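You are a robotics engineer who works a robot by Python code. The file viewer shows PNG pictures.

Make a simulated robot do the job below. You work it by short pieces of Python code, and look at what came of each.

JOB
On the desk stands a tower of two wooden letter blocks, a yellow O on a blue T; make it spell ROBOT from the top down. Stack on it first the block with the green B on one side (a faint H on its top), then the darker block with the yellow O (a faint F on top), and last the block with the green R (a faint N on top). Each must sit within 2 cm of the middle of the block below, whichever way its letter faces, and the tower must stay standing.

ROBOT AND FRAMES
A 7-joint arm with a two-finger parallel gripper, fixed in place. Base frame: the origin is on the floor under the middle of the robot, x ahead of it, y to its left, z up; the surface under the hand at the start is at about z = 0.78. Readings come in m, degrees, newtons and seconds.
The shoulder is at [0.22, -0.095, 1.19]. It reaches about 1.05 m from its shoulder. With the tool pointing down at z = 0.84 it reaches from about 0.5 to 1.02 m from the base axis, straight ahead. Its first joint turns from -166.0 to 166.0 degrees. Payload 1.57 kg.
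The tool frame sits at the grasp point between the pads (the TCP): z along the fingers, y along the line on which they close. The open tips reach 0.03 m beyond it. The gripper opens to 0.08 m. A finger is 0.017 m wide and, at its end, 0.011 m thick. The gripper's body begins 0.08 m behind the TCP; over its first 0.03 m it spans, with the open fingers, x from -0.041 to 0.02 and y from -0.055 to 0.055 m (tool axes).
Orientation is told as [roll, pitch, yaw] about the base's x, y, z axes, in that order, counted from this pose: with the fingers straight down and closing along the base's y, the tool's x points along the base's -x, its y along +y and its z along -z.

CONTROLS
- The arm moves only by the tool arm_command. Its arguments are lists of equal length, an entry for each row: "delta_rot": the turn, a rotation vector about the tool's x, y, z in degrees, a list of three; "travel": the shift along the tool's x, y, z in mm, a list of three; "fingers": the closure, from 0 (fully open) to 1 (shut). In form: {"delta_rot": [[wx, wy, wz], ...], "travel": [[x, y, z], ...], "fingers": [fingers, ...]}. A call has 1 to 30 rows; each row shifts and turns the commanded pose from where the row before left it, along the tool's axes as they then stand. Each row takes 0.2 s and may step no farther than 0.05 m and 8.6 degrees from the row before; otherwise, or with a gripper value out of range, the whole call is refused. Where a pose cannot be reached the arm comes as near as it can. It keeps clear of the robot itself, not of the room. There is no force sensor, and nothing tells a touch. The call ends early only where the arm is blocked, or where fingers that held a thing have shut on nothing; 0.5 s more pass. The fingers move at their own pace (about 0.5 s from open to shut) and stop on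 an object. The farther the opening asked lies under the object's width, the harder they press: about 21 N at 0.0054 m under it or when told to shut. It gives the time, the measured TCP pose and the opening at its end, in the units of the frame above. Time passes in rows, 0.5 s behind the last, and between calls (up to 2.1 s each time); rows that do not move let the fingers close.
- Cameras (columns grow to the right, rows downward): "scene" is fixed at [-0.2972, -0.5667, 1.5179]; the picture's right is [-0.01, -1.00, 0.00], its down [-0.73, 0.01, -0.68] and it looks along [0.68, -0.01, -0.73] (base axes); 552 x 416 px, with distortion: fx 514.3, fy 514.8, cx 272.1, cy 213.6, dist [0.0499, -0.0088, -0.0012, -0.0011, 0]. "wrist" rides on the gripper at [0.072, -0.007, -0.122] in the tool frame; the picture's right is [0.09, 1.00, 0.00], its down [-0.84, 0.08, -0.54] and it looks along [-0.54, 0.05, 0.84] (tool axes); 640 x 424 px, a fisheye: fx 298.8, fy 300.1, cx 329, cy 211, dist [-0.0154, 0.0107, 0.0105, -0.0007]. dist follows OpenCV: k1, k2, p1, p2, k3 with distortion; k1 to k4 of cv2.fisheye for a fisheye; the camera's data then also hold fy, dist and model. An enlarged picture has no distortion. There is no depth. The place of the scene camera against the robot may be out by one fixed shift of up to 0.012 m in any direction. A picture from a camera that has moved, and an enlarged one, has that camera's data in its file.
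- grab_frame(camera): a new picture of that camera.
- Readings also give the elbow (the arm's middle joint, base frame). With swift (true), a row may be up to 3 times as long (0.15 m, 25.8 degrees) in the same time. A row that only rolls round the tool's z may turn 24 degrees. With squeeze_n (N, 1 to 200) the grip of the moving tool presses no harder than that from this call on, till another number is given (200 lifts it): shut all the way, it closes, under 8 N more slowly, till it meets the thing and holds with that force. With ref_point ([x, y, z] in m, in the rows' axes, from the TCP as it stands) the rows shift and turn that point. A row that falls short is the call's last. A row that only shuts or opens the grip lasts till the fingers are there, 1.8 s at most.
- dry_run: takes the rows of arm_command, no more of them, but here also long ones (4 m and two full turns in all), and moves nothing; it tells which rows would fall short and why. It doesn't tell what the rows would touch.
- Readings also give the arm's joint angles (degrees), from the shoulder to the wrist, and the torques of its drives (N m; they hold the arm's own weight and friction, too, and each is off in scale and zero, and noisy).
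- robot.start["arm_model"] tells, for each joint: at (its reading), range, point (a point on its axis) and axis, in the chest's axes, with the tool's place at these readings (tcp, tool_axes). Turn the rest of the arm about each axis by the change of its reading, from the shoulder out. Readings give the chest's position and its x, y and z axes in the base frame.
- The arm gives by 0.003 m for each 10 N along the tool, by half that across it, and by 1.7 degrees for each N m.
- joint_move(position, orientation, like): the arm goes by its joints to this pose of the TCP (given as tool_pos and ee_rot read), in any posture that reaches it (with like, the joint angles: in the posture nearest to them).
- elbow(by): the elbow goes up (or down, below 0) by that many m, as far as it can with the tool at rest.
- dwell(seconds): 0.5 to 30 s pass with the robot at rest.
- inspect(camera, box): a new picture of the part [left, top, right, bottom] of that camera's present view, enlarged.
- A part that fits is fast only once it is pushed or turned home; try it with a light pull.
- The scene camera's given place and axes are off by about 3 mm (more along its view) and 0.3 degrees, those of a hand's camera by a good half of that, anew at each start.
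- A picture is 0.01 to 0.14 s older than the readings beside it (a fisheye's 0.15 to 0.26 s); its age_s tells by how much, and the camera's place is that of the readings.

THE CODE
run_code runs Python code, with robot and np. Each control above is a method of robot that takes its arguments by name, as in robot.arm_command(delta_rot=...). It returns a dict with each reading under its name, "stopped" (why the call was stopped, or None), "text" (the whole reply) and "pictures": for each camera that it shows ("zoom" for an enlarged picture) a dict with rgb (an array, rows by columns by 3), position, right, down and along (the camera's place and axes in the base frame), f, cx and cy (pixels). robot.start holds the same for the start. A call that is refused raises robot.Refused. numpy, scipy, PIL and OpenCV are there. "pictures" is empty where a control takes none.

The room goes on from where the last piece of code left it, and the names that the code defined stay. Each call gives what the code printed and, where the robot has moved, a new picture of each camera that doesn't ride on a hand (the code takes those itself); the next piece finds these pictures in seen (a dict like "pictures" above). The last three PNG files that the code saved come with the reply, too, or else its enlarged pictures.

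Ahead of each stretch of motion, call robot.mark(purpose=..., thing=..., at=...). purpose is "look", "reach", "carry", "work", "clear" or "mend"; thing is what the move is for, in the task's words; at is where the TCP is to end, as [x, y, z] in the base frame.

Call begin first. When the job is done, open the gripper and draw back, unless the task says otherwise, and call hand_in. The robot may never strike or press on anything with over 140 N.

Request:
begin()

```text
The code runs in /workdir/runs/start0.
t: 0.0
tool_pos: [0.2086, -0.5556, 1.0378]
ee_rot: [0.1, 0.0, 0.0]
width: 0.0797
joint angles: [85.7, 24.8, -6.9, 122.9, -4.3, 37.8, -106.2]
joint torques: [-1.89, -19.79, -1.82, -4.55, 0.24, -0.58, -0.06]
elbow: [0.2311, -0.3138, 1.5712]
chest position: [0.2217, -0.0016, 1.1907]
chest axes: [[1.0, 0.0, -0.0006], [0.0, 1.0, 0.0015], [0.0006, -0.0015, 1.0]]
at 0 s; pictures: scene
```

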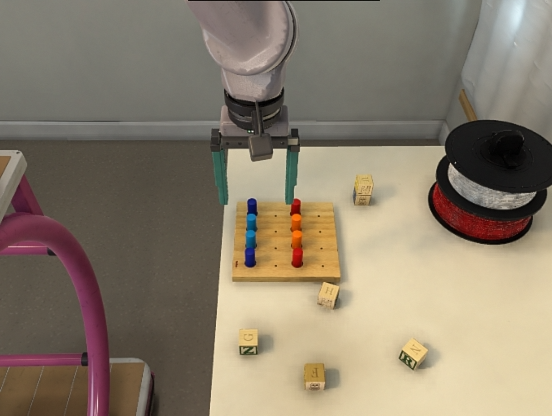

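```python
from PIL import Image
import cv2
print(robot.start.keys())
print(robot.start['arm_model'])
for k,v in robot.start['pictures'].items(): print(k,{a:b for a,b in v.items() if a!='rgb'})
z1=robot.inspect(camera='scene',box=[220,265,440,410])
z2=robot.inspect(camera='scene',box=[320,160,410,225])
w=robot.grab_frame(camera='wrist')
print(w['pictures'].keys())
for r in (z1,z2,w):
  for k,v in r['pictures'].items(): print(k,{a:b for a,b in v.items() if a!='rgb'}, v['rgb'].shape)
Image.fromarray(z1['pictures']['zoom']['rgb']).save('z1.png')
Image.fromarray(z2['pictures']['zoom']['rgb']).save('z2.png')
Image.fromarray(w['pictures']['wrist']['rgb']).save('w.png')
```

```text
dict_keys(['stopped', 'text', 't', 'tool_pos', 'ee_rot', 'width', 'joint angles', 'joint torques', 'elbow', 'chest position', 'chest axes', 'pictures', 'arm_model'])
{'at': [85.74, 24.82, -6.87, 122.87, -4.35, 37.76, -106.21], 'range': [[-164.0, 164.0], [-84.0, 118.0], [-147.0, 147.0], [2.0, 147.0], [-164.0, 164.0], [-164.0, 164.0], [-172.0, 172.0]], 'point': [[-0.0006, -0.0934, -0.1492], [-0.0007, -0.0932, 0.0008], [0.0033, -0.1476, 0.1192], [0.0105, -0.3113, 0.3787], [0.0029, -0.4117, 0.2966], [-0.0129, -0.5522, 0.076], [-0.0129, -0.5524, 0.006]], 'axis': [[0.0006, -0.0015, -1.0], [0.9972, 0.0743, 0.0005], [0.0306, -0.4172, 0.9083], [0.9982, -0.0347, -0.0496], [-0.0604, -0.5363, -0.8419], [0.8318, -0.2428, -0.4991], [0.0006, -0.0021, -1.0]], 'slides': [False, False, False, False, False, False, False], 'tcp': [-0.0128, -0.5527, -0.149], 'tool_axes': [[-1.0, 0.0, -0.0006], [0.0, 1.0, -0.0021], [0.0006, -0.0021, -1.0]]}
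scene {'position': array([-0.2972, -0.5667,  1.5179]), 'right': array([-0.0102, -0.9999,  0.    ]), 'down': array([-0.7347,  0.0075, -0.6783]), 'along': array([ 0.6783, -0.0069, -0.7348]), 'f': 514.3, 'cx': 272.1, 'cy': 213.6, 'fy': 514.8, 'dist': array([ 0.0499, -0.0088, -0.0012, -0.0011,  0.    ]), 'model': 'radial', 'age_s': 0.124}
wrist {'position': array([ 0.1362, -0.5621,  1.161 ]), 'right': array([-0.0945,  0.9956,  0.0015]), 'down': array([0.8369, 0.0786, 0.5417]), 'along': array([ 0.5391,  0.0525, -0.8406]), 'f': 298.8, 'cx': 329.0, 'cy': 211.0, 'fy': 300.1, 'dist': array([-0.0154,  0.0107,  0.0105, -0.0007]), 'model': 'fisheye', 'age_s': 0.191}
dict_keys(['wrist'])
zoom {'position': array([-0.2972, -0.5667,  1.5179]), 'right': array([-0.0102, -0.9999,  0.    ]), 'down': array([-0.7347,  0.0075, -0.6783]), 'along': array([ 0.6783, -0.0069, -0.7348]), 'f': 1295.0, 'cx': 130.9, 'cy': -101.5, 'age_s': 0.124} (417, 552, 3)
zoom {'position': array([-0.2972, -0.5667,  1.5179]), 'right': array([-0.0102, -0.9999,  0.    ]), 'down': array([-0.7347,  0.0075, -0.6783]), 'along': array([ 0.6783, -0.0069, -0.7348]), 'f': 3165.5, 'cx': -294.8, 'cy': 338.2, 'age_s': 0.124} (417, 552, 3)
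wrist {'position': array([ 0.1362, -0.5621,  1.161 ]), 'right': array([-0.0945,  0.9956,  0.0015]), 'down': array([0.8369, 0.0786, 0.5417]), 'along': array([ 0.5391,  0.0525, -0.8406]), 'f': 298.8, 'cx': 329.0, 'cy': 211.0, 'fy': 300.1, 'dist': array([-0.0154,  0.0107,  0.0105, -0.0007]), 'model': 'fisheye', 'age_s': 0.191} (424, 640, 3)
at 0 s; pictures: z1.png, z2.png, w.png
```

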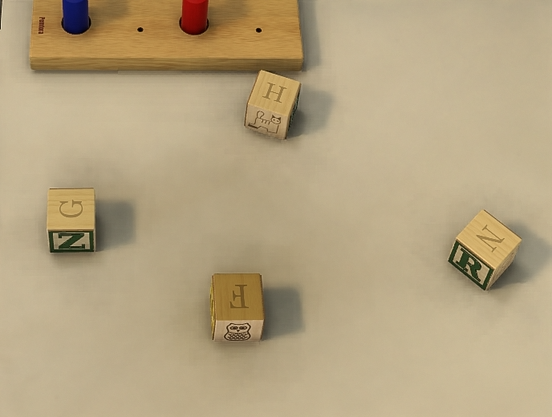

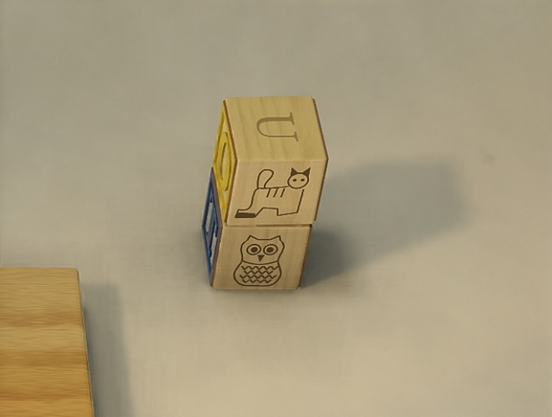

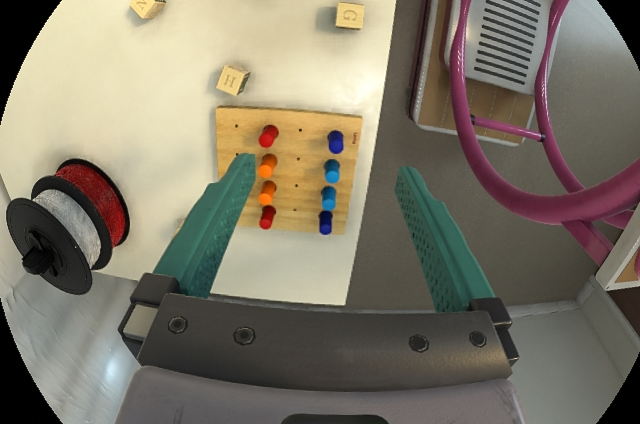

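```python
W0=w['pictures']['wrist']
Z={}
def zoom(cam,c,half,name,up=2):
    box=[int(c[0]-half[0]),int(c[1]-half[1]),int(c[0]+half[0]),int(c[1]+half[1])]
    p=robot.inspect(camera=cam,box=box)['pictures']['zoom']
    Z[name]=p
    im=Image.fromarray(p['rgb']); im=im.resize((im.width*up,im.height*up),Image.BICUBIC); im.save(name+'.png')
    print(name,p['f'],p['cx'],p['cy'],p['rgb'].shape)
    return p
zoom('scene',(328,295),(36,27),'sH')
zoom('scene',(315,376),(36,27),'sF')
zoom('scene',(413,354),(36,27),'sN')
```

```text
sH 3947.9 -152.7 -414.8 (417, 552, 3)
sF 3956.8 -53.2 -1034.5 (417, 552, 3)
sN 3974.9 -806.8 -869.7 (417, 552, 3)
at 0 s; pictures: sH.png, sF.png, sN.png
```

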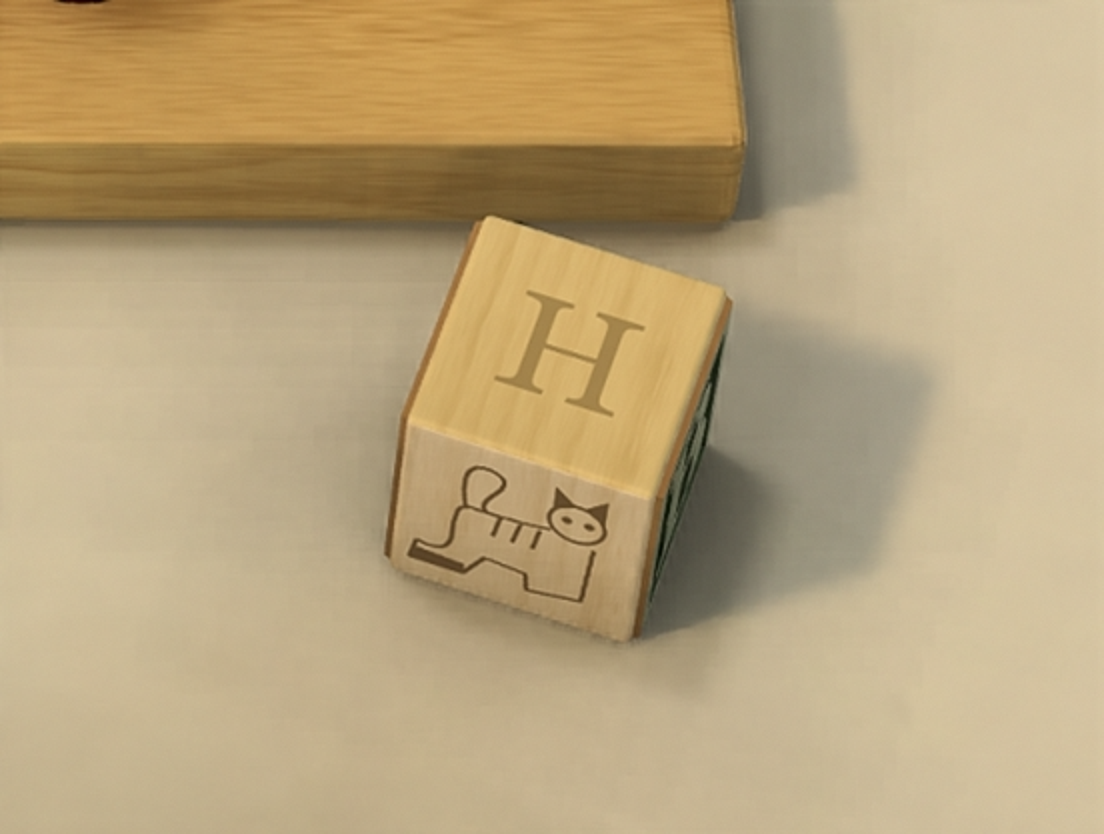

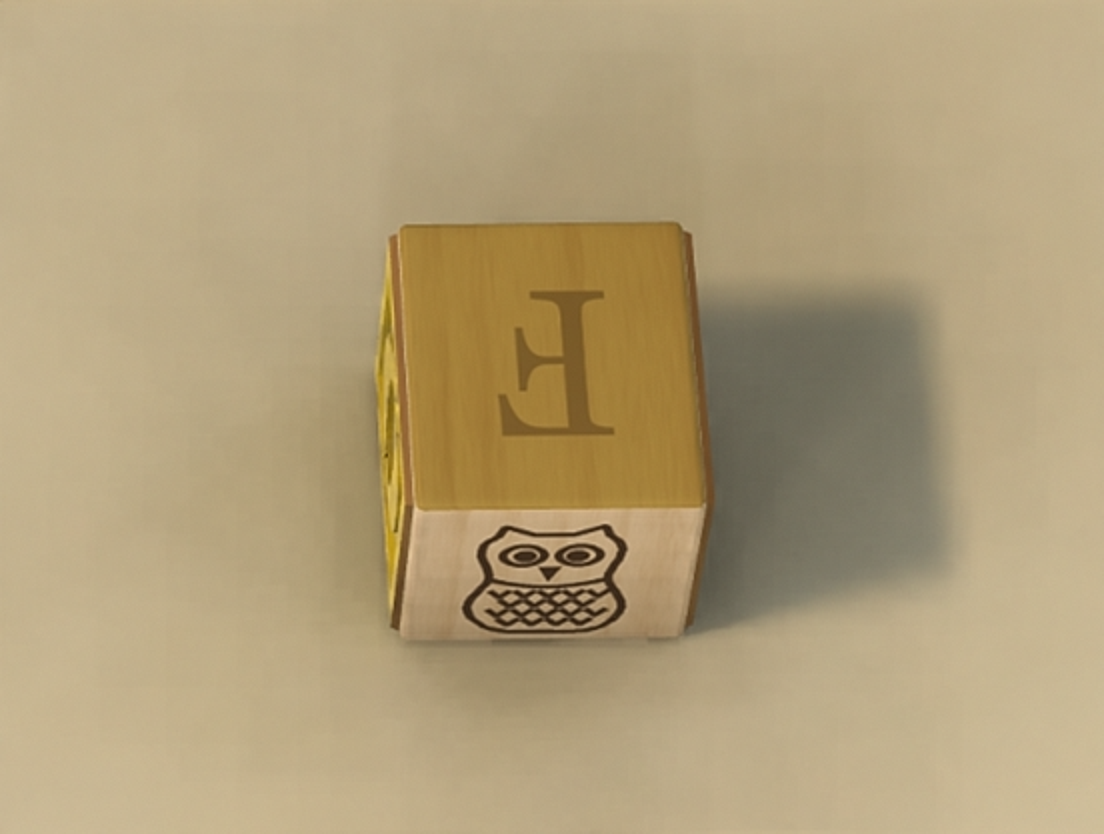

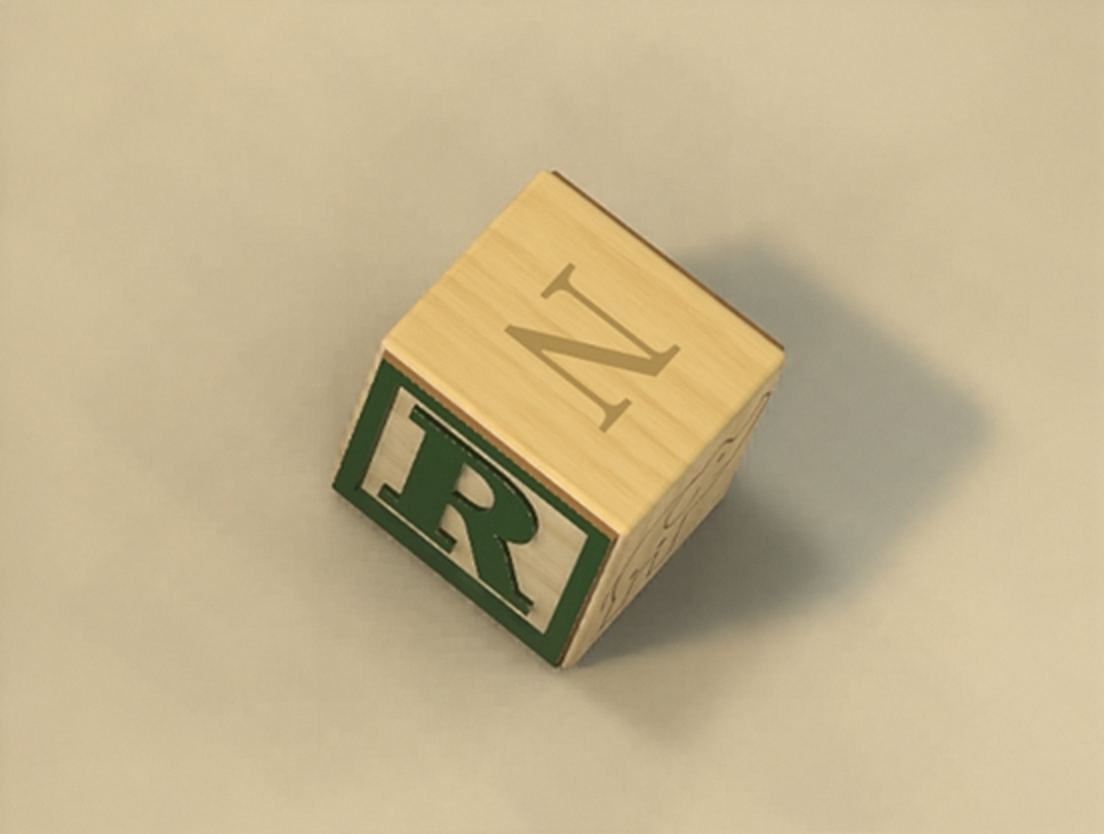

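```python
zoom('scene',(364,191),(36,27),'sT')
zoom('wrist',(234,80),(42,28),'wH')
zoom('wrist',(349,28),(42,28),'wG')
```

```text
sT 3956.8 -429.7 382.1 (417, 552, 3)
wH 1740.6 965.6 1193.1 (640, 640, 3)
wG 1853.1 165.4 1653.2 (640, 640, 3)
at 0 s; pictures: sT.png, wH.png, wG.png
```

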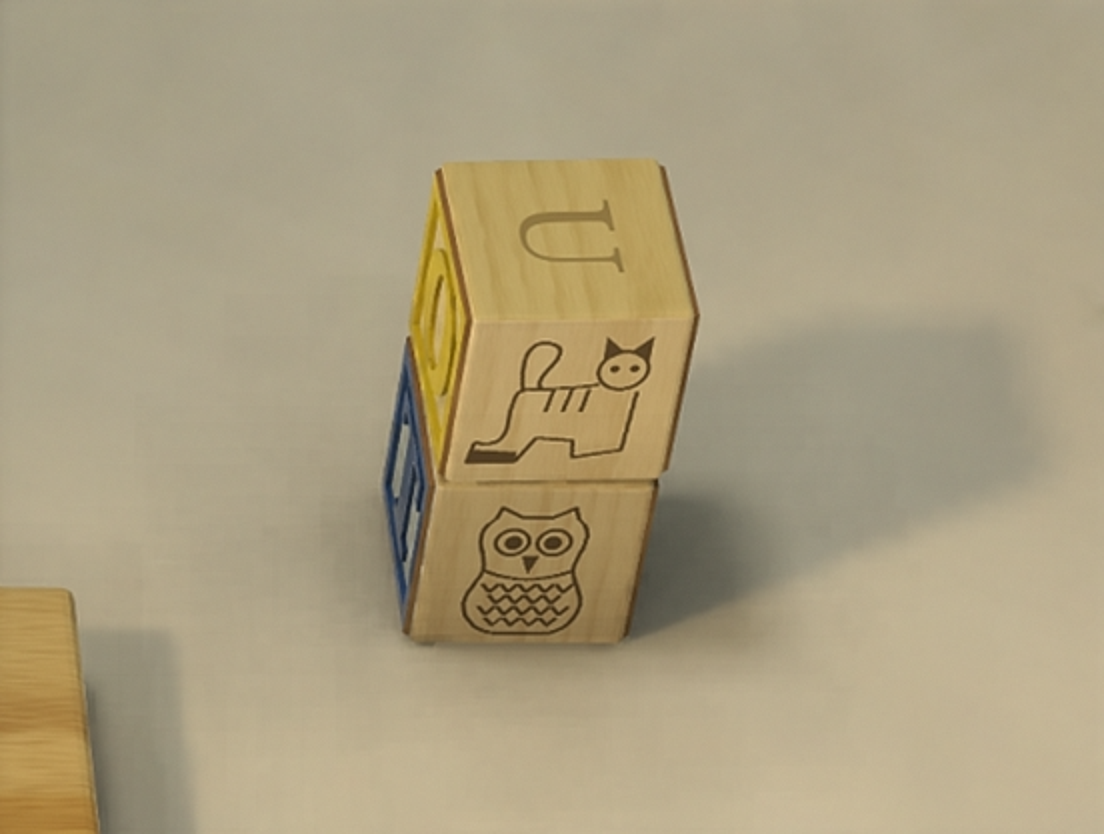

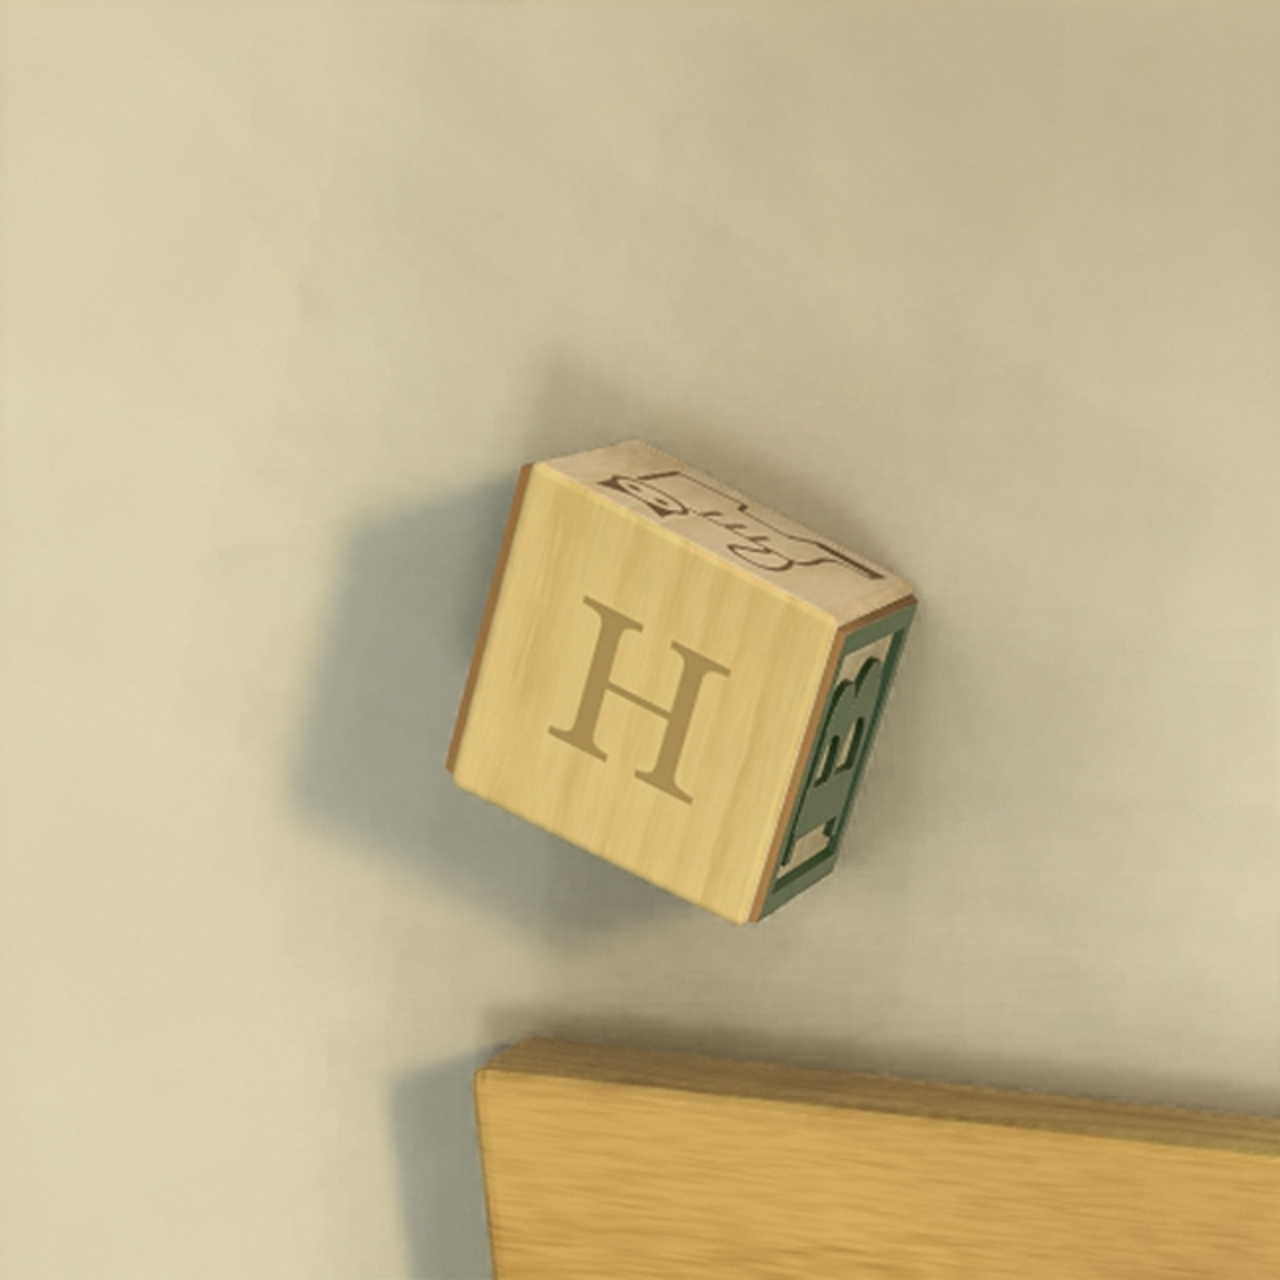

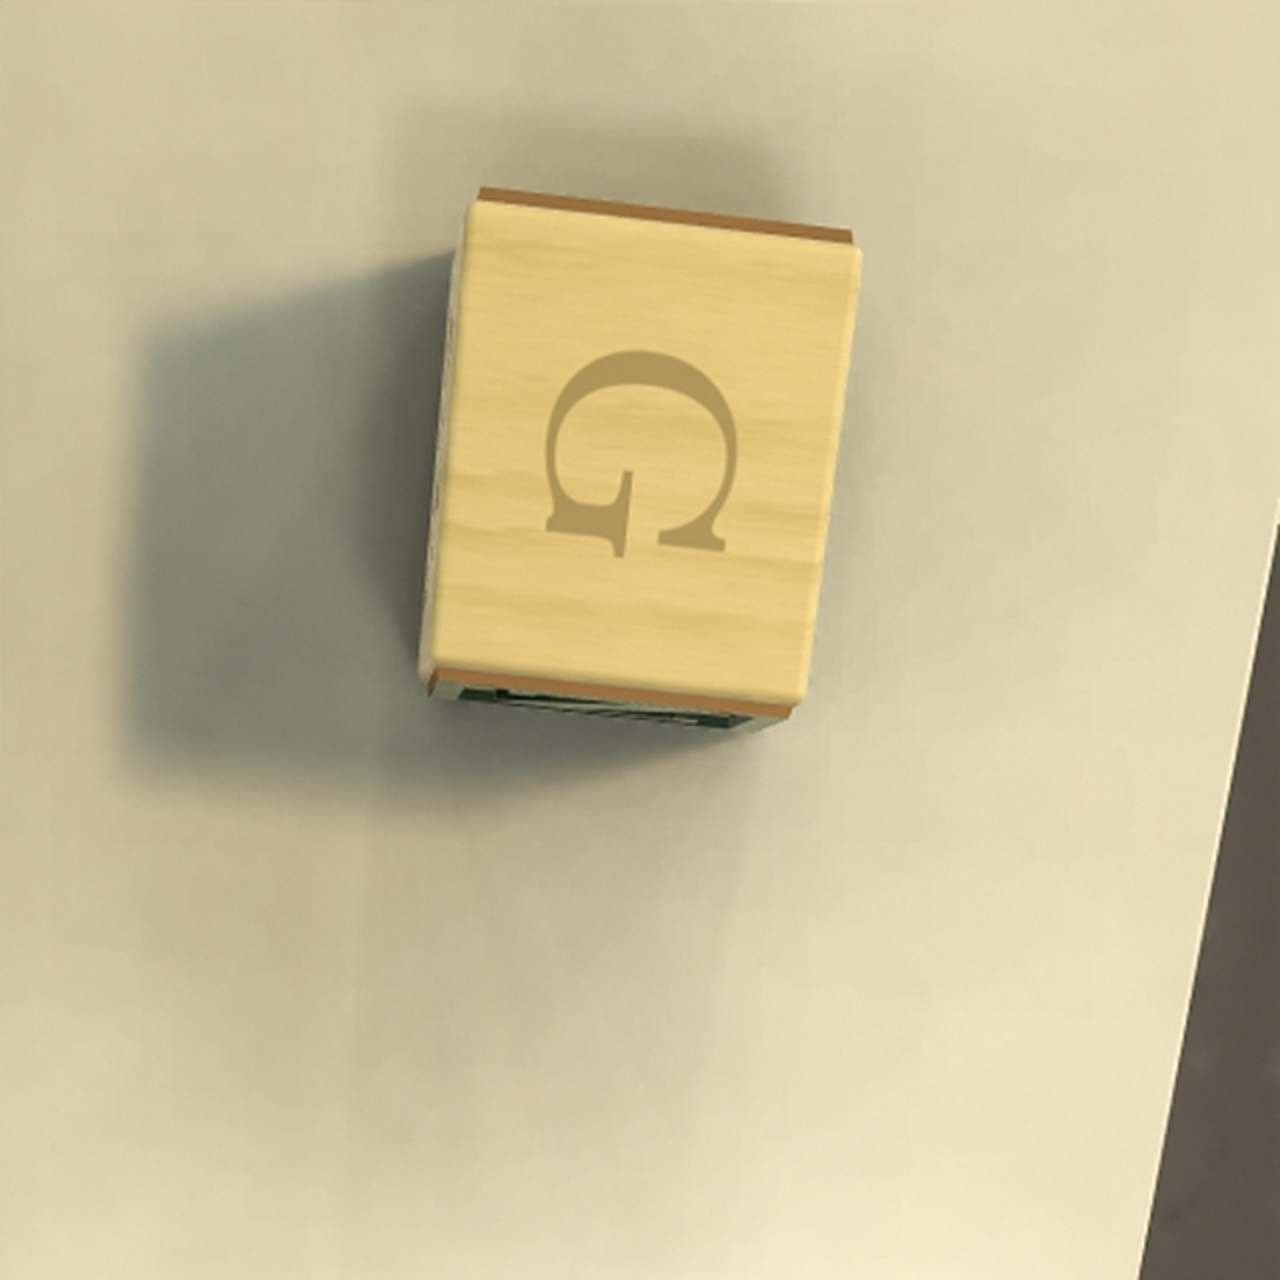

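```python
zoom('scene',(248,341),(36,27),'sG')
zoom('scene',(287,242),(72,54),'sP')
zoom('wrist',(290,165),(120,80),'wP')
```

```text
sG 3952.4 460.2 -766.7 (417, 552, 3)
sP 1972.8 218.8 99.7 (417, 552, 3)
wP 686.4 435.9 448.5 (640, 640, 3)
at 0 s; pictures: sG.png, sP.png, wP.png
```

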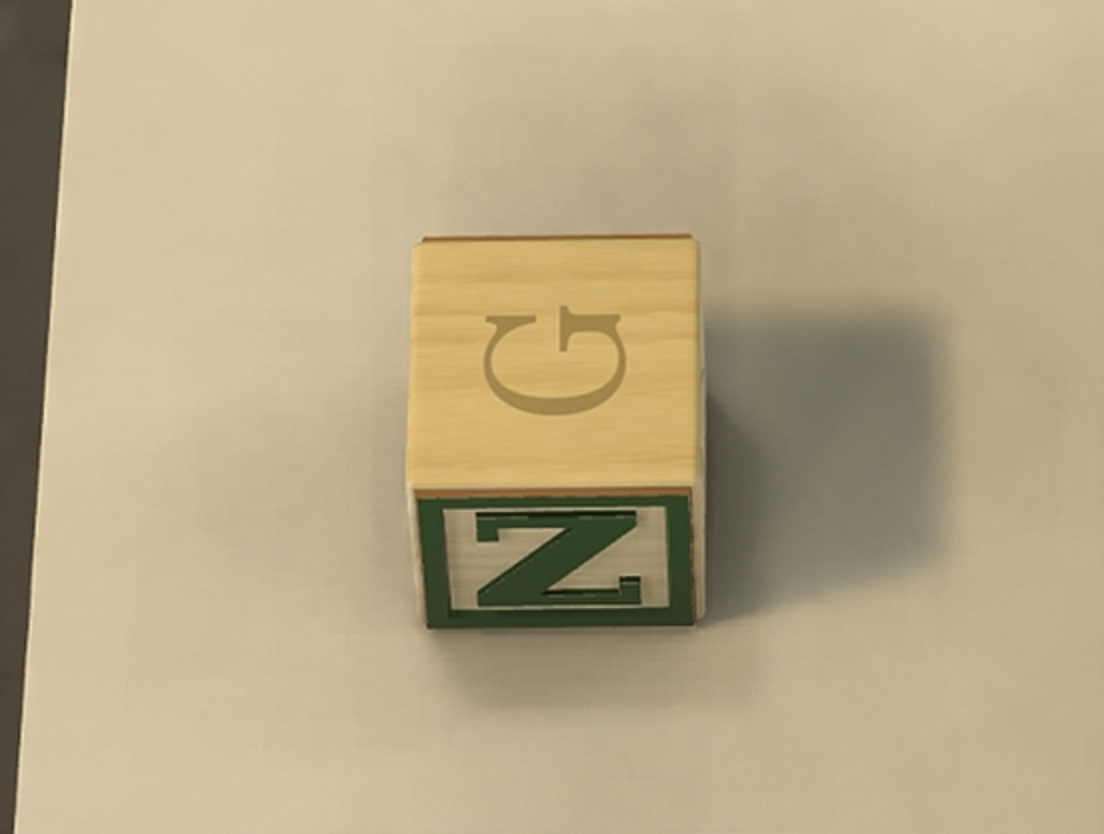

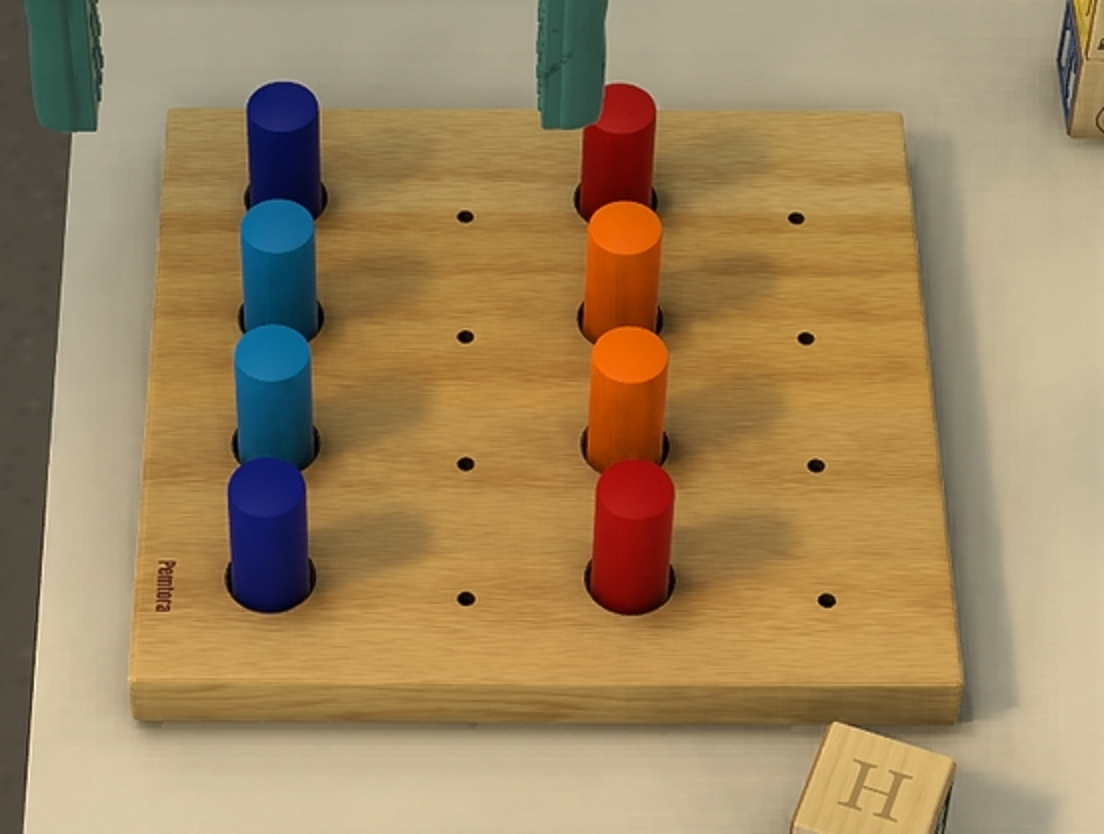

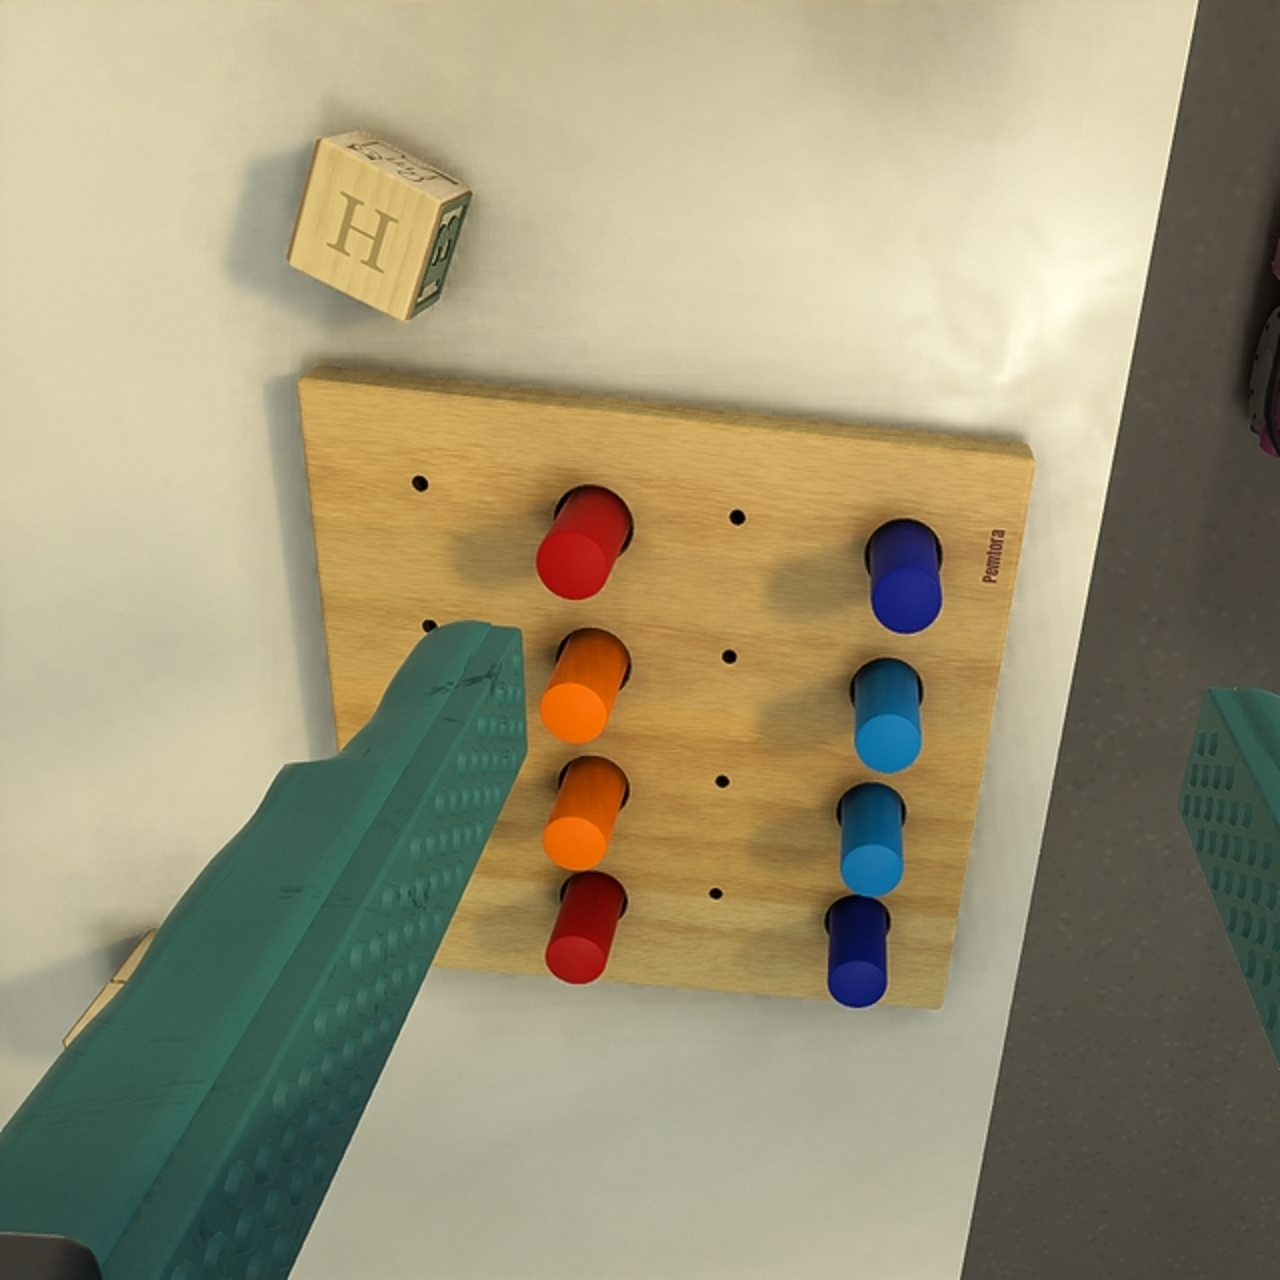

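```python
np.set_printoptions(precision=4,suppress=True,linewidth=150)
def ray(name,uv,up=2):
    p=Z[name] if isinstance(name,str) else name
    u=(uv[0]+0.5)/up-0.5; v=(uv[1]+0.5)/up-0.5
    d=p['along']+p['right']*(u-p['cx'])/p['f']+p['down']*(v-p['cy'])/p['f']
    return np.array(p['position']),d/np.linalg.norm(d)
def onz(name,uv,z,sh=np.zeros(3)):
    o,d=ray(name,uv); o=o+sh; return o+d*(z-o[2])/d[2]
def tri(obs):
    A=np.zeros((3,3));b=np.zeros(3);rs=[]
    for n,uv in obs:
        o,d=ray(n,uv); M=np.eye(3)-np.outer(d,d); A+=M;b+=M@o; rs.append((o,M))
    x=np.linalg.solve(A,b)
    return x,[M@(x-o)*1000 for o,M in rs]
def proj(name,X,up=2,sh=np.zeros(3)):
    p=Z[name]; d=np.array(X)-p['position']-sh
    u=p['cx']+p['f']*(d@p['right'])/(d@p['along']); v=p['cy']+p['f']*(d@p['down'])/(d@p['along'])
    return np.array([(u+.5)*up-.5,(v+.5)*up-.5])
pairs={'h1':[('sP',(826,600)),('wP',(420,483))],
'h2':[('sP',(466,598)),('wP',(737,517))],
'h3':[('sP',(465,464)),('wP',(729,656))],
'h4':[('sP',(465,337)),('wP',(722,781))],
'h5':[('sP',(465,216)),('wP',(715,893))],
'Hc':[('sH',(569,353)),('wH',(639,701))],
'H1':[('sH',(484,215)),('wH',(750,926))],
'H2':[('sH',(727,289)),('wH',(452,781))],
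'H3':[('sH',(655,498)),('wH',(534,463))],
'H4':[('sH',(408,421)),('wH',(838,624))],
'Hb3':[('sH',(632,642)),('wH',(634,438))],
'Hb4':[('sH',(392,567)),('wH',(912,588))],
'G1':[('sG',(413,243)),('wG',(805,706))],
'G2':[('sG',(699,238)),('wG',(430,665))],
'G3':[('sG',(700,485)),('wG',(470,200))],
'G4':[('sG',(408,487)),('wG',(862,246))],
'peg':[('sP',(635,490)),('wP',(575,563))],
'bc':[('sH',(743,146)),('wH',(478,1071))],
'bb':[('sH',(733,219)),('wH',(530,1038))],
}
for k,v in pairs.items():
    x,r=tri(v); print(k,x,r[0])
```

```text
h1 [ 0.2499 -0.6661  0.7932] [ 1.9103 -4.9387  2.0749]
h2 [ 0.2561 -0.5833  0.7834] [ 0.5344 -4.4829  0.4756]
h3 [ 0.2987 -0.5839  0.7803] [ 0.6574 -4.6976  0.6096]
h4 [ 0.3426 -0.5847  0.7763] [ 0.7981 -4.7907  0.7719]
h5 [ 0.386  -0.5855  0.7738] [ 1.0219 -4.9577  1.0275]
Hc [ 0.1886 -0.671   0.8059] [ 1.6967 -4.8755  1.8295]
H1 [ 0.2077 -0.6632  0.8043] [ 1.6011 -4.6951  1.7291]
H2 [ 0.1966 -0.6887  0.8067] [ 1.9434 -4.7729  2.1243]
H3 [ 0.17   -0.6784  0.8058] [ 1.6546 -4.7379  1.7891]
H4 [ 0.1811 -0.6531  0.8035] [ 1.3882 -4.7996  1.4718]
Hb3 [ 0.17   -0.6785  0.7772] [ 1.5317 -4.7428  1.6446]
Hb4 [ 0.181  -0.6533  0.7747] [ 1.3059 -4.8644  1.3705]
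G1 [ 0.1185 -0.5221  0.7996] [-0.1767 -3.1252 -0.3103]
G2 [ 0.1185 -0.5518  0.8007] [ 0.0398 -3.5631 -0.0687]
G3 [ 0.0901 -0.552   0.8018] [ 0.0352 -3.4404 -0.0679]
G4 [ 0.0901 -0.5226  0.8014] [-0.1642 -3.1312 -0.2953]
peg [ 0.2587 -0.6211  0.8213] [ 1.1822 -4.3892  1.2544]
bc [ 0.2258 -0.6947  0.7929] [ 2.1246 -4.7936  2.3336]
bb [ 0.2259 -0.6948  0.778 ] [ 1.9155 -4.5621  2.1052]
at 0 s; pictures: none, as the robot has not moved
```

```python
from scipy.optimize import least_squares
from scipy.spatial.transform import Rotation as Rot
# block model: centre x,y, yaw, top z ; corner ids (sx,sy,level)
OBS=[]  # (pic, uv, pointkey)
def add(pic,lst):
    for key,uv in lst: OBS.append((pic,np.array(uv,float),key))
for k in ['h1','h2','h3','h4','h5','bc']:
    for n,uv in pairs[k]: OBS.append((n,np.array(uv,float),('hole',k)))
for n,uv in pairs['peg']: OBS.append((n,np.array(uv,float),('free','peg')))
add('sH',[(('H',0,0,0),(569,353)),(('H',1,1,0),(484,215)),(('H',1,-1,0),(727,289)),(('H',-1,-1,0),(655,498)),(('H',-1,1,0),(408,421)),(('H',-1,-1,1),(632,642)),(('H',-1,1,1),(392,567))])
add('wH',[(('H',0,0,0),(639,701)),(('H',1,1,0),(750,926)),(('H',1,-1,0),(452,781)),(('H',-1,-1,0),(534,463)),(('H',-1,1,0),(838,624)),(('H',-1,-1,1),(634,438)),(('H',-1,1,1),(912,588))])
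add('sG',[(('G',1,1,0),(413,243)),(('G',1,-1,0),(699,238)),(('G',-1,-1,0),(700,485)),(('G',-1,1,0),(408,487)),(('G',-1,-1,1),(704,621)),(('G',-1,1,1),(419,624))])
add('wG',[(('G',1,1,0),(805,706)),(('G',1,-1,0),(430,665)),(('G',-1,-1,0),(470,200)),(('G',-1,1,0),(862,246))])
add('sF',[(('F',1,1,0),(399,225)),(('F',1,-1,0),(682,222)),(('F',-1,-1,0),(706,505)),(('F',-1,1,0),(413,509)),(('F',-1,-1,1),(684,637)),(('F',-1,1,1),(399,641))])
add('sN',[(('N',1,1,0),(546,169)),(('N',1,-1,0),(786,354)),(('N',-1,-1,0),(624,534)),(('N',-1,1,0),(382,342)),(('N',-1,-1,1),(570,669)),(('N',-1,1,1),(332,479))])
add('sT',[(('U',1,1,0),(441,162)),(('U',1,-1,0),(659,158)),(('U',-1,-1,0),(695,317)),(('U',-1,1,0),(472,321)),(('U',-1,-1,1),(663,477)),(('U',-1,1,1),(445,481)),
 (('T',-1,-1,0),(654,483)),(('T',-1,1,0),(436,486)),(('T',-1,-1,1),(623,642)),(('T',-1,1,1),(409,644))])
LEVEL={'H':1,'G':1,'F':1,'N':1,'T':1,'U':2}
INIT={'H':[.188,-.67,-.38],'G':[.104,-.537,0],'F':[.05,-.64,0],'N':[.085,-.79,-.7],'T':[.45,-.77,0],'U':[.45,-.77,0]}
def bundle(verbose=True):
    P={'ss':np.zeros(3),'sr':np.zeros(3),'ws':np.zeros(3),'wr':np.zeros(3),'zt':np.array([.78]),'a':np.array([.029]),'h':np.array([.029]),'zb':np.array([.795])}
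    for n,uv,key in OBS:
        if key[0]=='hole': P.setdefault(key[1],onz(n,uv,.795)[:2])
        elif key[0]=='free': P.setdefault(key[1],onz(n,uv,.82))
        else: P.setdefault(key[0],np.array(INIT[key[0]],float))
    ks=list(P); idx=np.cumsum([0]+[len(P[k]) for k in ks])
    def un(x): return {k:x[idx[i]:idx[i+1]] for i,k in enumerate(ks)}
    def res(x):
        Q=un(x); r=[]
        for n,uv,key in OBS:
            X=point(Q,key); r+=list((cproj(Q,n,X)-uv)/SIG(n,X))
        r+=list(Q['ss']/0.007)+list(Q['sr']/np.radians(.25))+list(Q['ws']/0.0015)+list(Q['wr']/np.radians(.17))+[(Q['zt'][0]-.78)/.01,(Q['a'][0]-Q['h'][0])/.001]
        return np.array(r)
    s=least_squares(res,np.concatenate([P[k] for k in ks]),x_scale=0.001)
    Q=un(s.x); sd=un(np.sqrt(np.diag(np.linalg.inv(s.jac.T@s.jac))))
    if verbose:
        for k in ks: print(k,Q[k],'+-',sd[k])
        print('rms',np.sqrt(np.mean(s.fun**2)), 'max',np.abs(s.fun).max())
    return Q
def SIG(n,X):
    p=Z[n]; return max(1.5,2*p['f']*0.0003/((X-p['position'])@p['along']))
def point(Q,key):
    if key[0]=='hole': return np.r_[Q[key[1]],Q['zb']]
    if key[0]=='free': return Q[key[1]]
    b=Q[key[0]]; c,s=np.cos(b[2]),np.sin(b[2]); a=Q['a'][0]/2
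    return np.array([b[0]+a*(c*key[1]-s*key[2]),b[1]+a*(s*key[1]+c*key[2]),Q['zt'][0]+Q['h'][0]*(LEVEL[key[0]]-key[3])])
def cam(Q,n):
    p=Z[n]; R=np.c_[p['right'],p['down'],p['along']]
    if n[0]=='s': return p['position']+Q['ss'],R@Rot.from_rotvec(Q['sr']).as_matrix()
    return p['position']+R@Q['ws'],R@Rot.from_rotvec(Q['wr']).as_matrix()
def cproj(Q,n,X):
    p=Z[n]; o,R=cam(Q,n); d=R.T@(X-o)
    return np.array([(p['cx']+p['f']*d[0]/d[2]+.5)*2-.5,(p['cy']+p['f']*d[1]/d[2]+.5)*2-.5])
Q=bundle()
```

```text
ss [ 0.006  -0.0025  0.0047] +- [0.0051 0.0026 0.0046]
sr [ 0.0009  0.0048 -0.002 ] +- [0.0026 0.0026 0.0023]
ws [ 0.0002 -0.0005 -0.0002] +- [0.0015 0.0015 0.0015]
wr [-0.0006  0.0016  0.0004] +- [0.0026 0.0026 0.0025]
zt [0.788] +- [0.0046]
a [0.0278] +- [0.0003]
h [0.0284] +- [0.0004]
zb [0.8039] +- [0.0046]
h1 [ 0.2489 -0.6674] +- [0.0024 0.0022]
h2 [ 0.2501 -0.5856] +- [0.0024 0.0018]
h3 [ 0.2892 -0.5861] +- [0.0028 0.0018]
h4 [ 0.3285 -0.5866] +- [0.0032 0.0019]
h5 [ 0.3679 -0.5873] +- [0.0036 0.0019]
bc [ 0.2251 -0.6955] +- [0.0022 0.0024]
peg [ 0.2541 -0.6223  0.8378] +- [0.0025 0.0019 0.0043]
H [ 0.1886 -0.6719 -0.3694] +- [0.002  0.0022 0.0052]
G [ 0.1053 -0.5409  0.0078] +- [0.0017 0.0017 0.0054]
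F [ 0.0476 -0.6388  0.0019] +- [0.0019 0.002  0.0071]
N [ 0.0832 -0.7916 -0.8033] +- [0.0018 0.0032 0.0072]
U [ 0.4235 -0.7586  0.0201] +- [0.0041 0.003  0.008 ]
T [ 0.4223 -0.7575  0.0112] +- [0.0041 0.003  0.0151]
rms 0.8809808936645765 max 2.391771525127273
at 0 s; pictures: none, as the robot has not moved
```

```python
R0=np.diag([-1.,1,-1])
def Rof(rpy): return Rot.from_euler('xyz',rpy,degrees=True).as_matrix()@R0
CUR={'p':np.array(robot.start['tool_pos'],float),'R':Rof(robot.start['ee_rot']),'f':0.0}
def bez(pts,t):
    P=[np.array(p,float) for p in pts]
    while len(P)>1: P=[(1-t)*a+t*b for a,b in zip(P[:-1],P[1:])]
    return P[0]
def plan(ctrl,yaw=None,f=None,n=None,vmax=0.04,turn=(0,1),fwin=(0,1),start=None):
    S=start or CUR
    pts=[S['p']]+list(ctrl)
    ts=np.linspace(0,1,400); C=np.array([bez(pts,t) for t in ts])
    L=np.r_[0,np.cumsum(np.linalg.norm(np.diff(C,axis=0),axis=1))]
    R1=S['R'] if yaw is None else Rof([0,0,yaw])
    rv=Rot.from_matrix(S['R'].T@R1).as_rotvec()
    if n is None: n=int(max(2,np.ceil(1.5*L[-1]/vmax),np.ceil(1.9*np.degrees(np.linalg.norm(rv))/8/(turn[1]-turn[0]))))
    f1=S['f'] if f is None else f
    out=[]
    for i in range(1,n+1):
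        t=i/n; s=3*t*t-2*t**3
        p=np.array([np.interp(s*L[-1],L,C[:,k]) for k in range(3)])
        u=np.clip((t-turn[0])/(turn[1]-turn[0]),0,1); u=3*u*u-2*u**3
        g=np.clip((t-fwin[0])/(fwin[1]-fwin[0]),0,1)
        out.append({'p':p,'R':S['R']@Rot.from_rotvec(rv*u).as_matrix(),'f':float(S['f']+(f1-S['f'])*g)})
    return out
def rows(poses,start=None):
    S=start or CUR; d={'delta_rot':[],'travel':[],'fingers':[]}
    for q in poses:
        d['travel'].append((S['R'].T@(q['p']-S['p'])*1000).round(3).tolist())
        d['delta_rot'].append(np.degrees(Rot.from_matrix(S['R'].T@q['R']).as_rotvec()).round(4).tolist())
        d['fingers'].append(round(q['f'],4)); S=q
    return d
def go(poses,**kw):
    global LAST
    r=robot.arm_command(**rows(poses),**kw); LAST=r
    CUR.update(poses[-1])
    print('cmd',CUR['p'],'| got',r['tool_pos'],r['ee_rot'],'w',r['width'],'stopped',r['stopped'],'t',r['t'])
    print('  q',r['joint angles'],'tau',r['joint torques'])
    return r
P1=plan([[0.195,-0.63,1.01],[0.1886,-0.672,0.96],[0.1886,-0.672,0.875]],yaw=-21.2,f=0.2,turn=(0,.9),fwin=(0.1,.7))
print(len(P1)); print(robot.dry_run(**rows(P1))['text'])
# reachability of later key poses
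for p,y in [((0.1886,-0.672,0.82),-21),((0.4235,-0.7586,0.88),1),((0.4235,-0.7586,1.03),1),((0.0476,-0.6388,0.82),0),((0.083,-0.7916,0.82),44)]:
    print(p,robot.dry_run(**rows([{'p':np.array(p),'R':Rof([0,0,y]),'f':0}]))['text'])
```

```text
9
every row is in reach
(0.1886, -0.672, 0.82) every row is in reach
(0.4235, -0.7586, 0.88) every row is in reach
(0.4235, -0.7586, 1.03) every row is in reach
(0.0476, -0.6388, 0.82) every row is in reach
(0.083, -0.7916, 0.82) every row is in reach
at 0 s; pictures: scene
```

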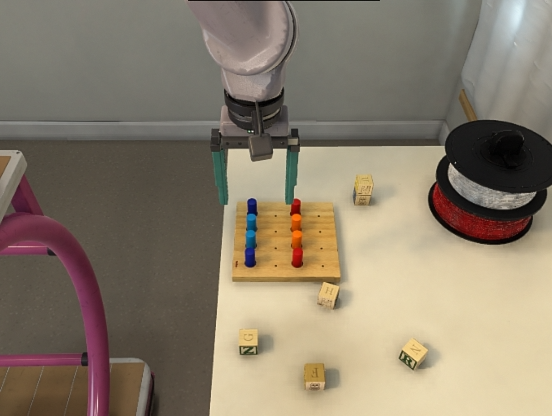

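```python
robot.mark(purpose='reach',thing='block with the green B',at=[0.1886,-0.672,0.823])
r=go(P1)
w=robot.grab_frame(camera='wrist')['pictures']['wrist']
Image.fromarray(w['rgb']).save('w.png')
def fish(w,X):
    R=np.c_[w['right'],w['down'],w['along']]; d=R.T@(np.array(X)-w['position'])
    K=np.array([[w['f'],0,w['cx']],[0,w['fy'],w['cy']],[0,0,1]])
    return cv2.fisheye.projectPoints(d.reshape(1,1,3),np.zeros(3),np.zeros(3),K,np.array(w['dist']))[0].ravel()
c=fish(w,[0.1886,-0.672,0.805]); print(c)
zoom('wrist',c,(80,80),'wH2')
```

```text
cmd [ 0.1886 -0.672   0.875 ] | got [0.1884, -0.6708, 0.8759] [0.0, 0.3, -21.2] w 0.0643 stopped None t 3.0
  q [87.1, 51.9, -8.2, 101.6, 5.5, 31.8, -91.3] tau [-1.75, -28.22, -2.75, -3.65, 0.23, -0.54, -0.04]
[329.2118 146.0786]
wH2 1067.5 319.8 581.4 (640, 640, 3)
at 3 s; pictures: scene, w.png, wH2.png
```

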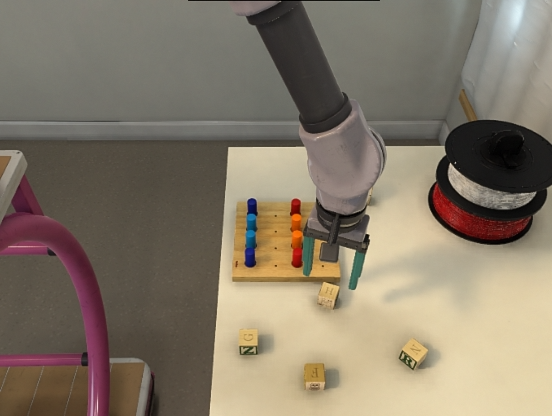

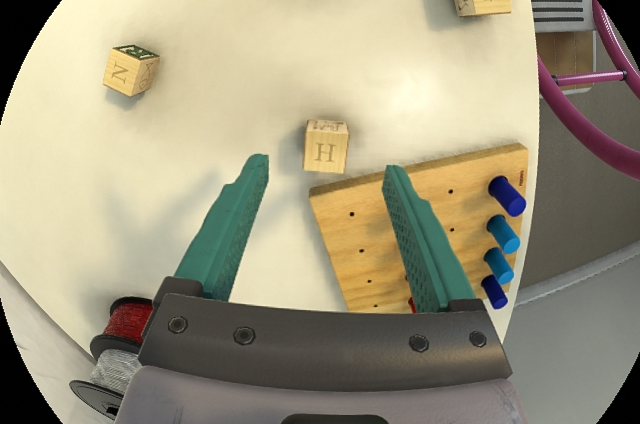

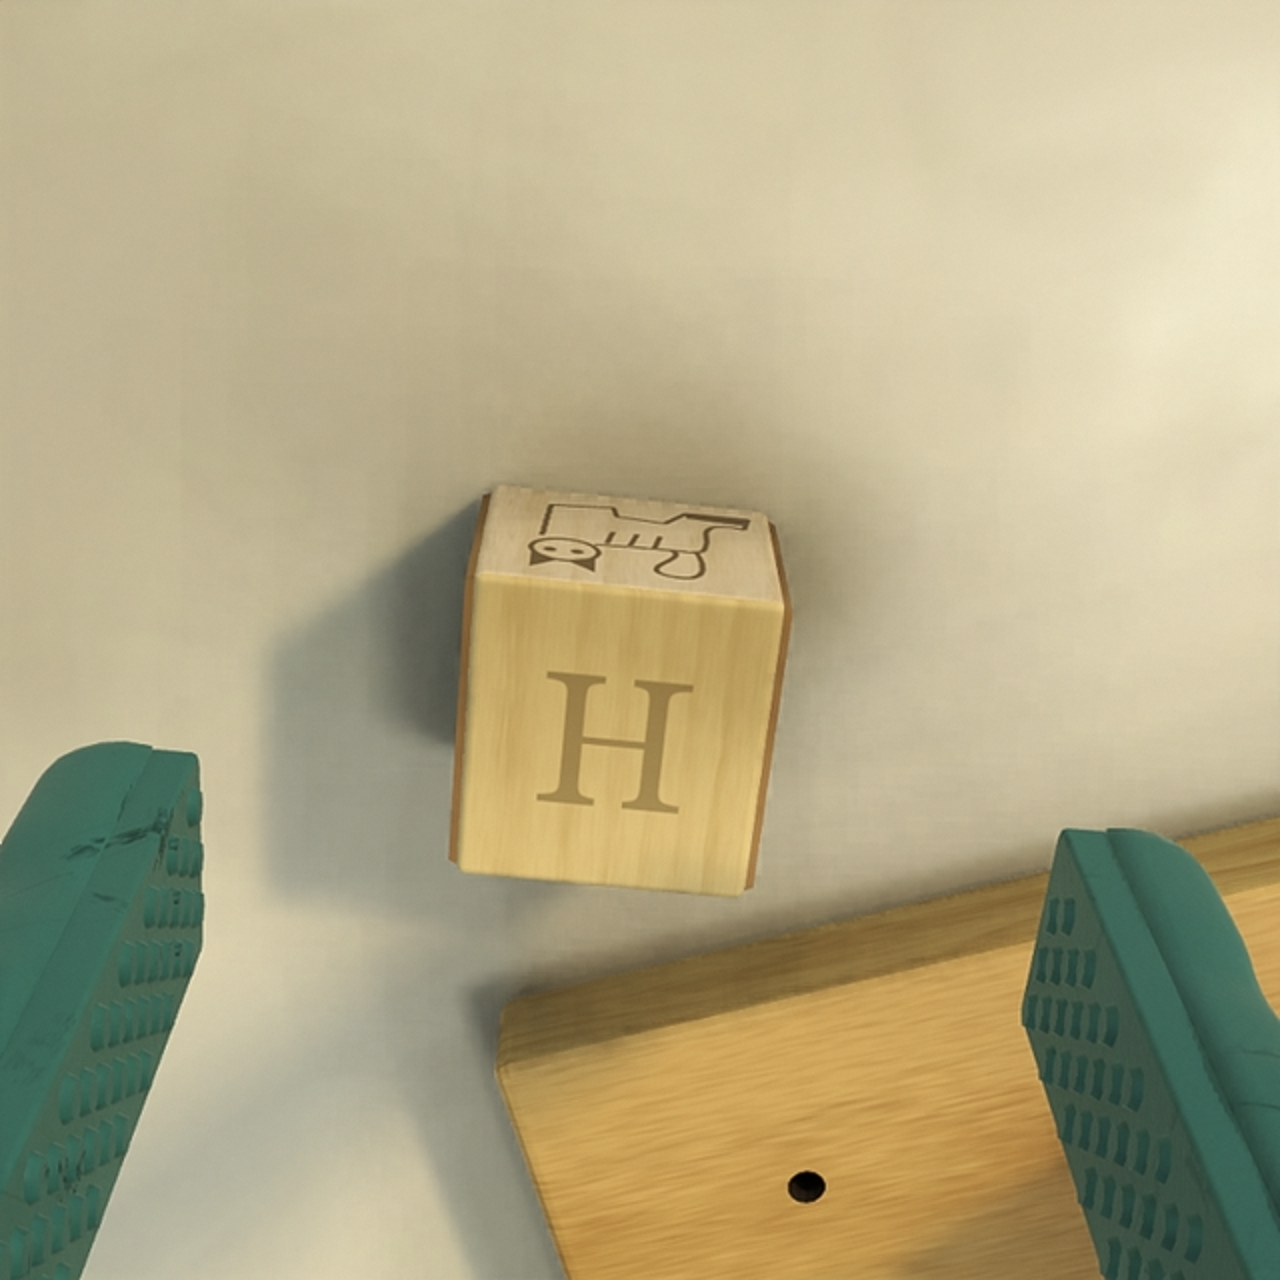

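```python
zoom('wrist',(131,70),(45,45),'wN2')
zoom('wrist',(420,230),(110,110),'wP2')
```

```text
wN2 919.5 1180.0 938.5 (640, 640, 3)
wP2 683.5 46.2 258.6 (640, 640, 3)
at 3 s; pictures: wN2.png, wP2.png
```

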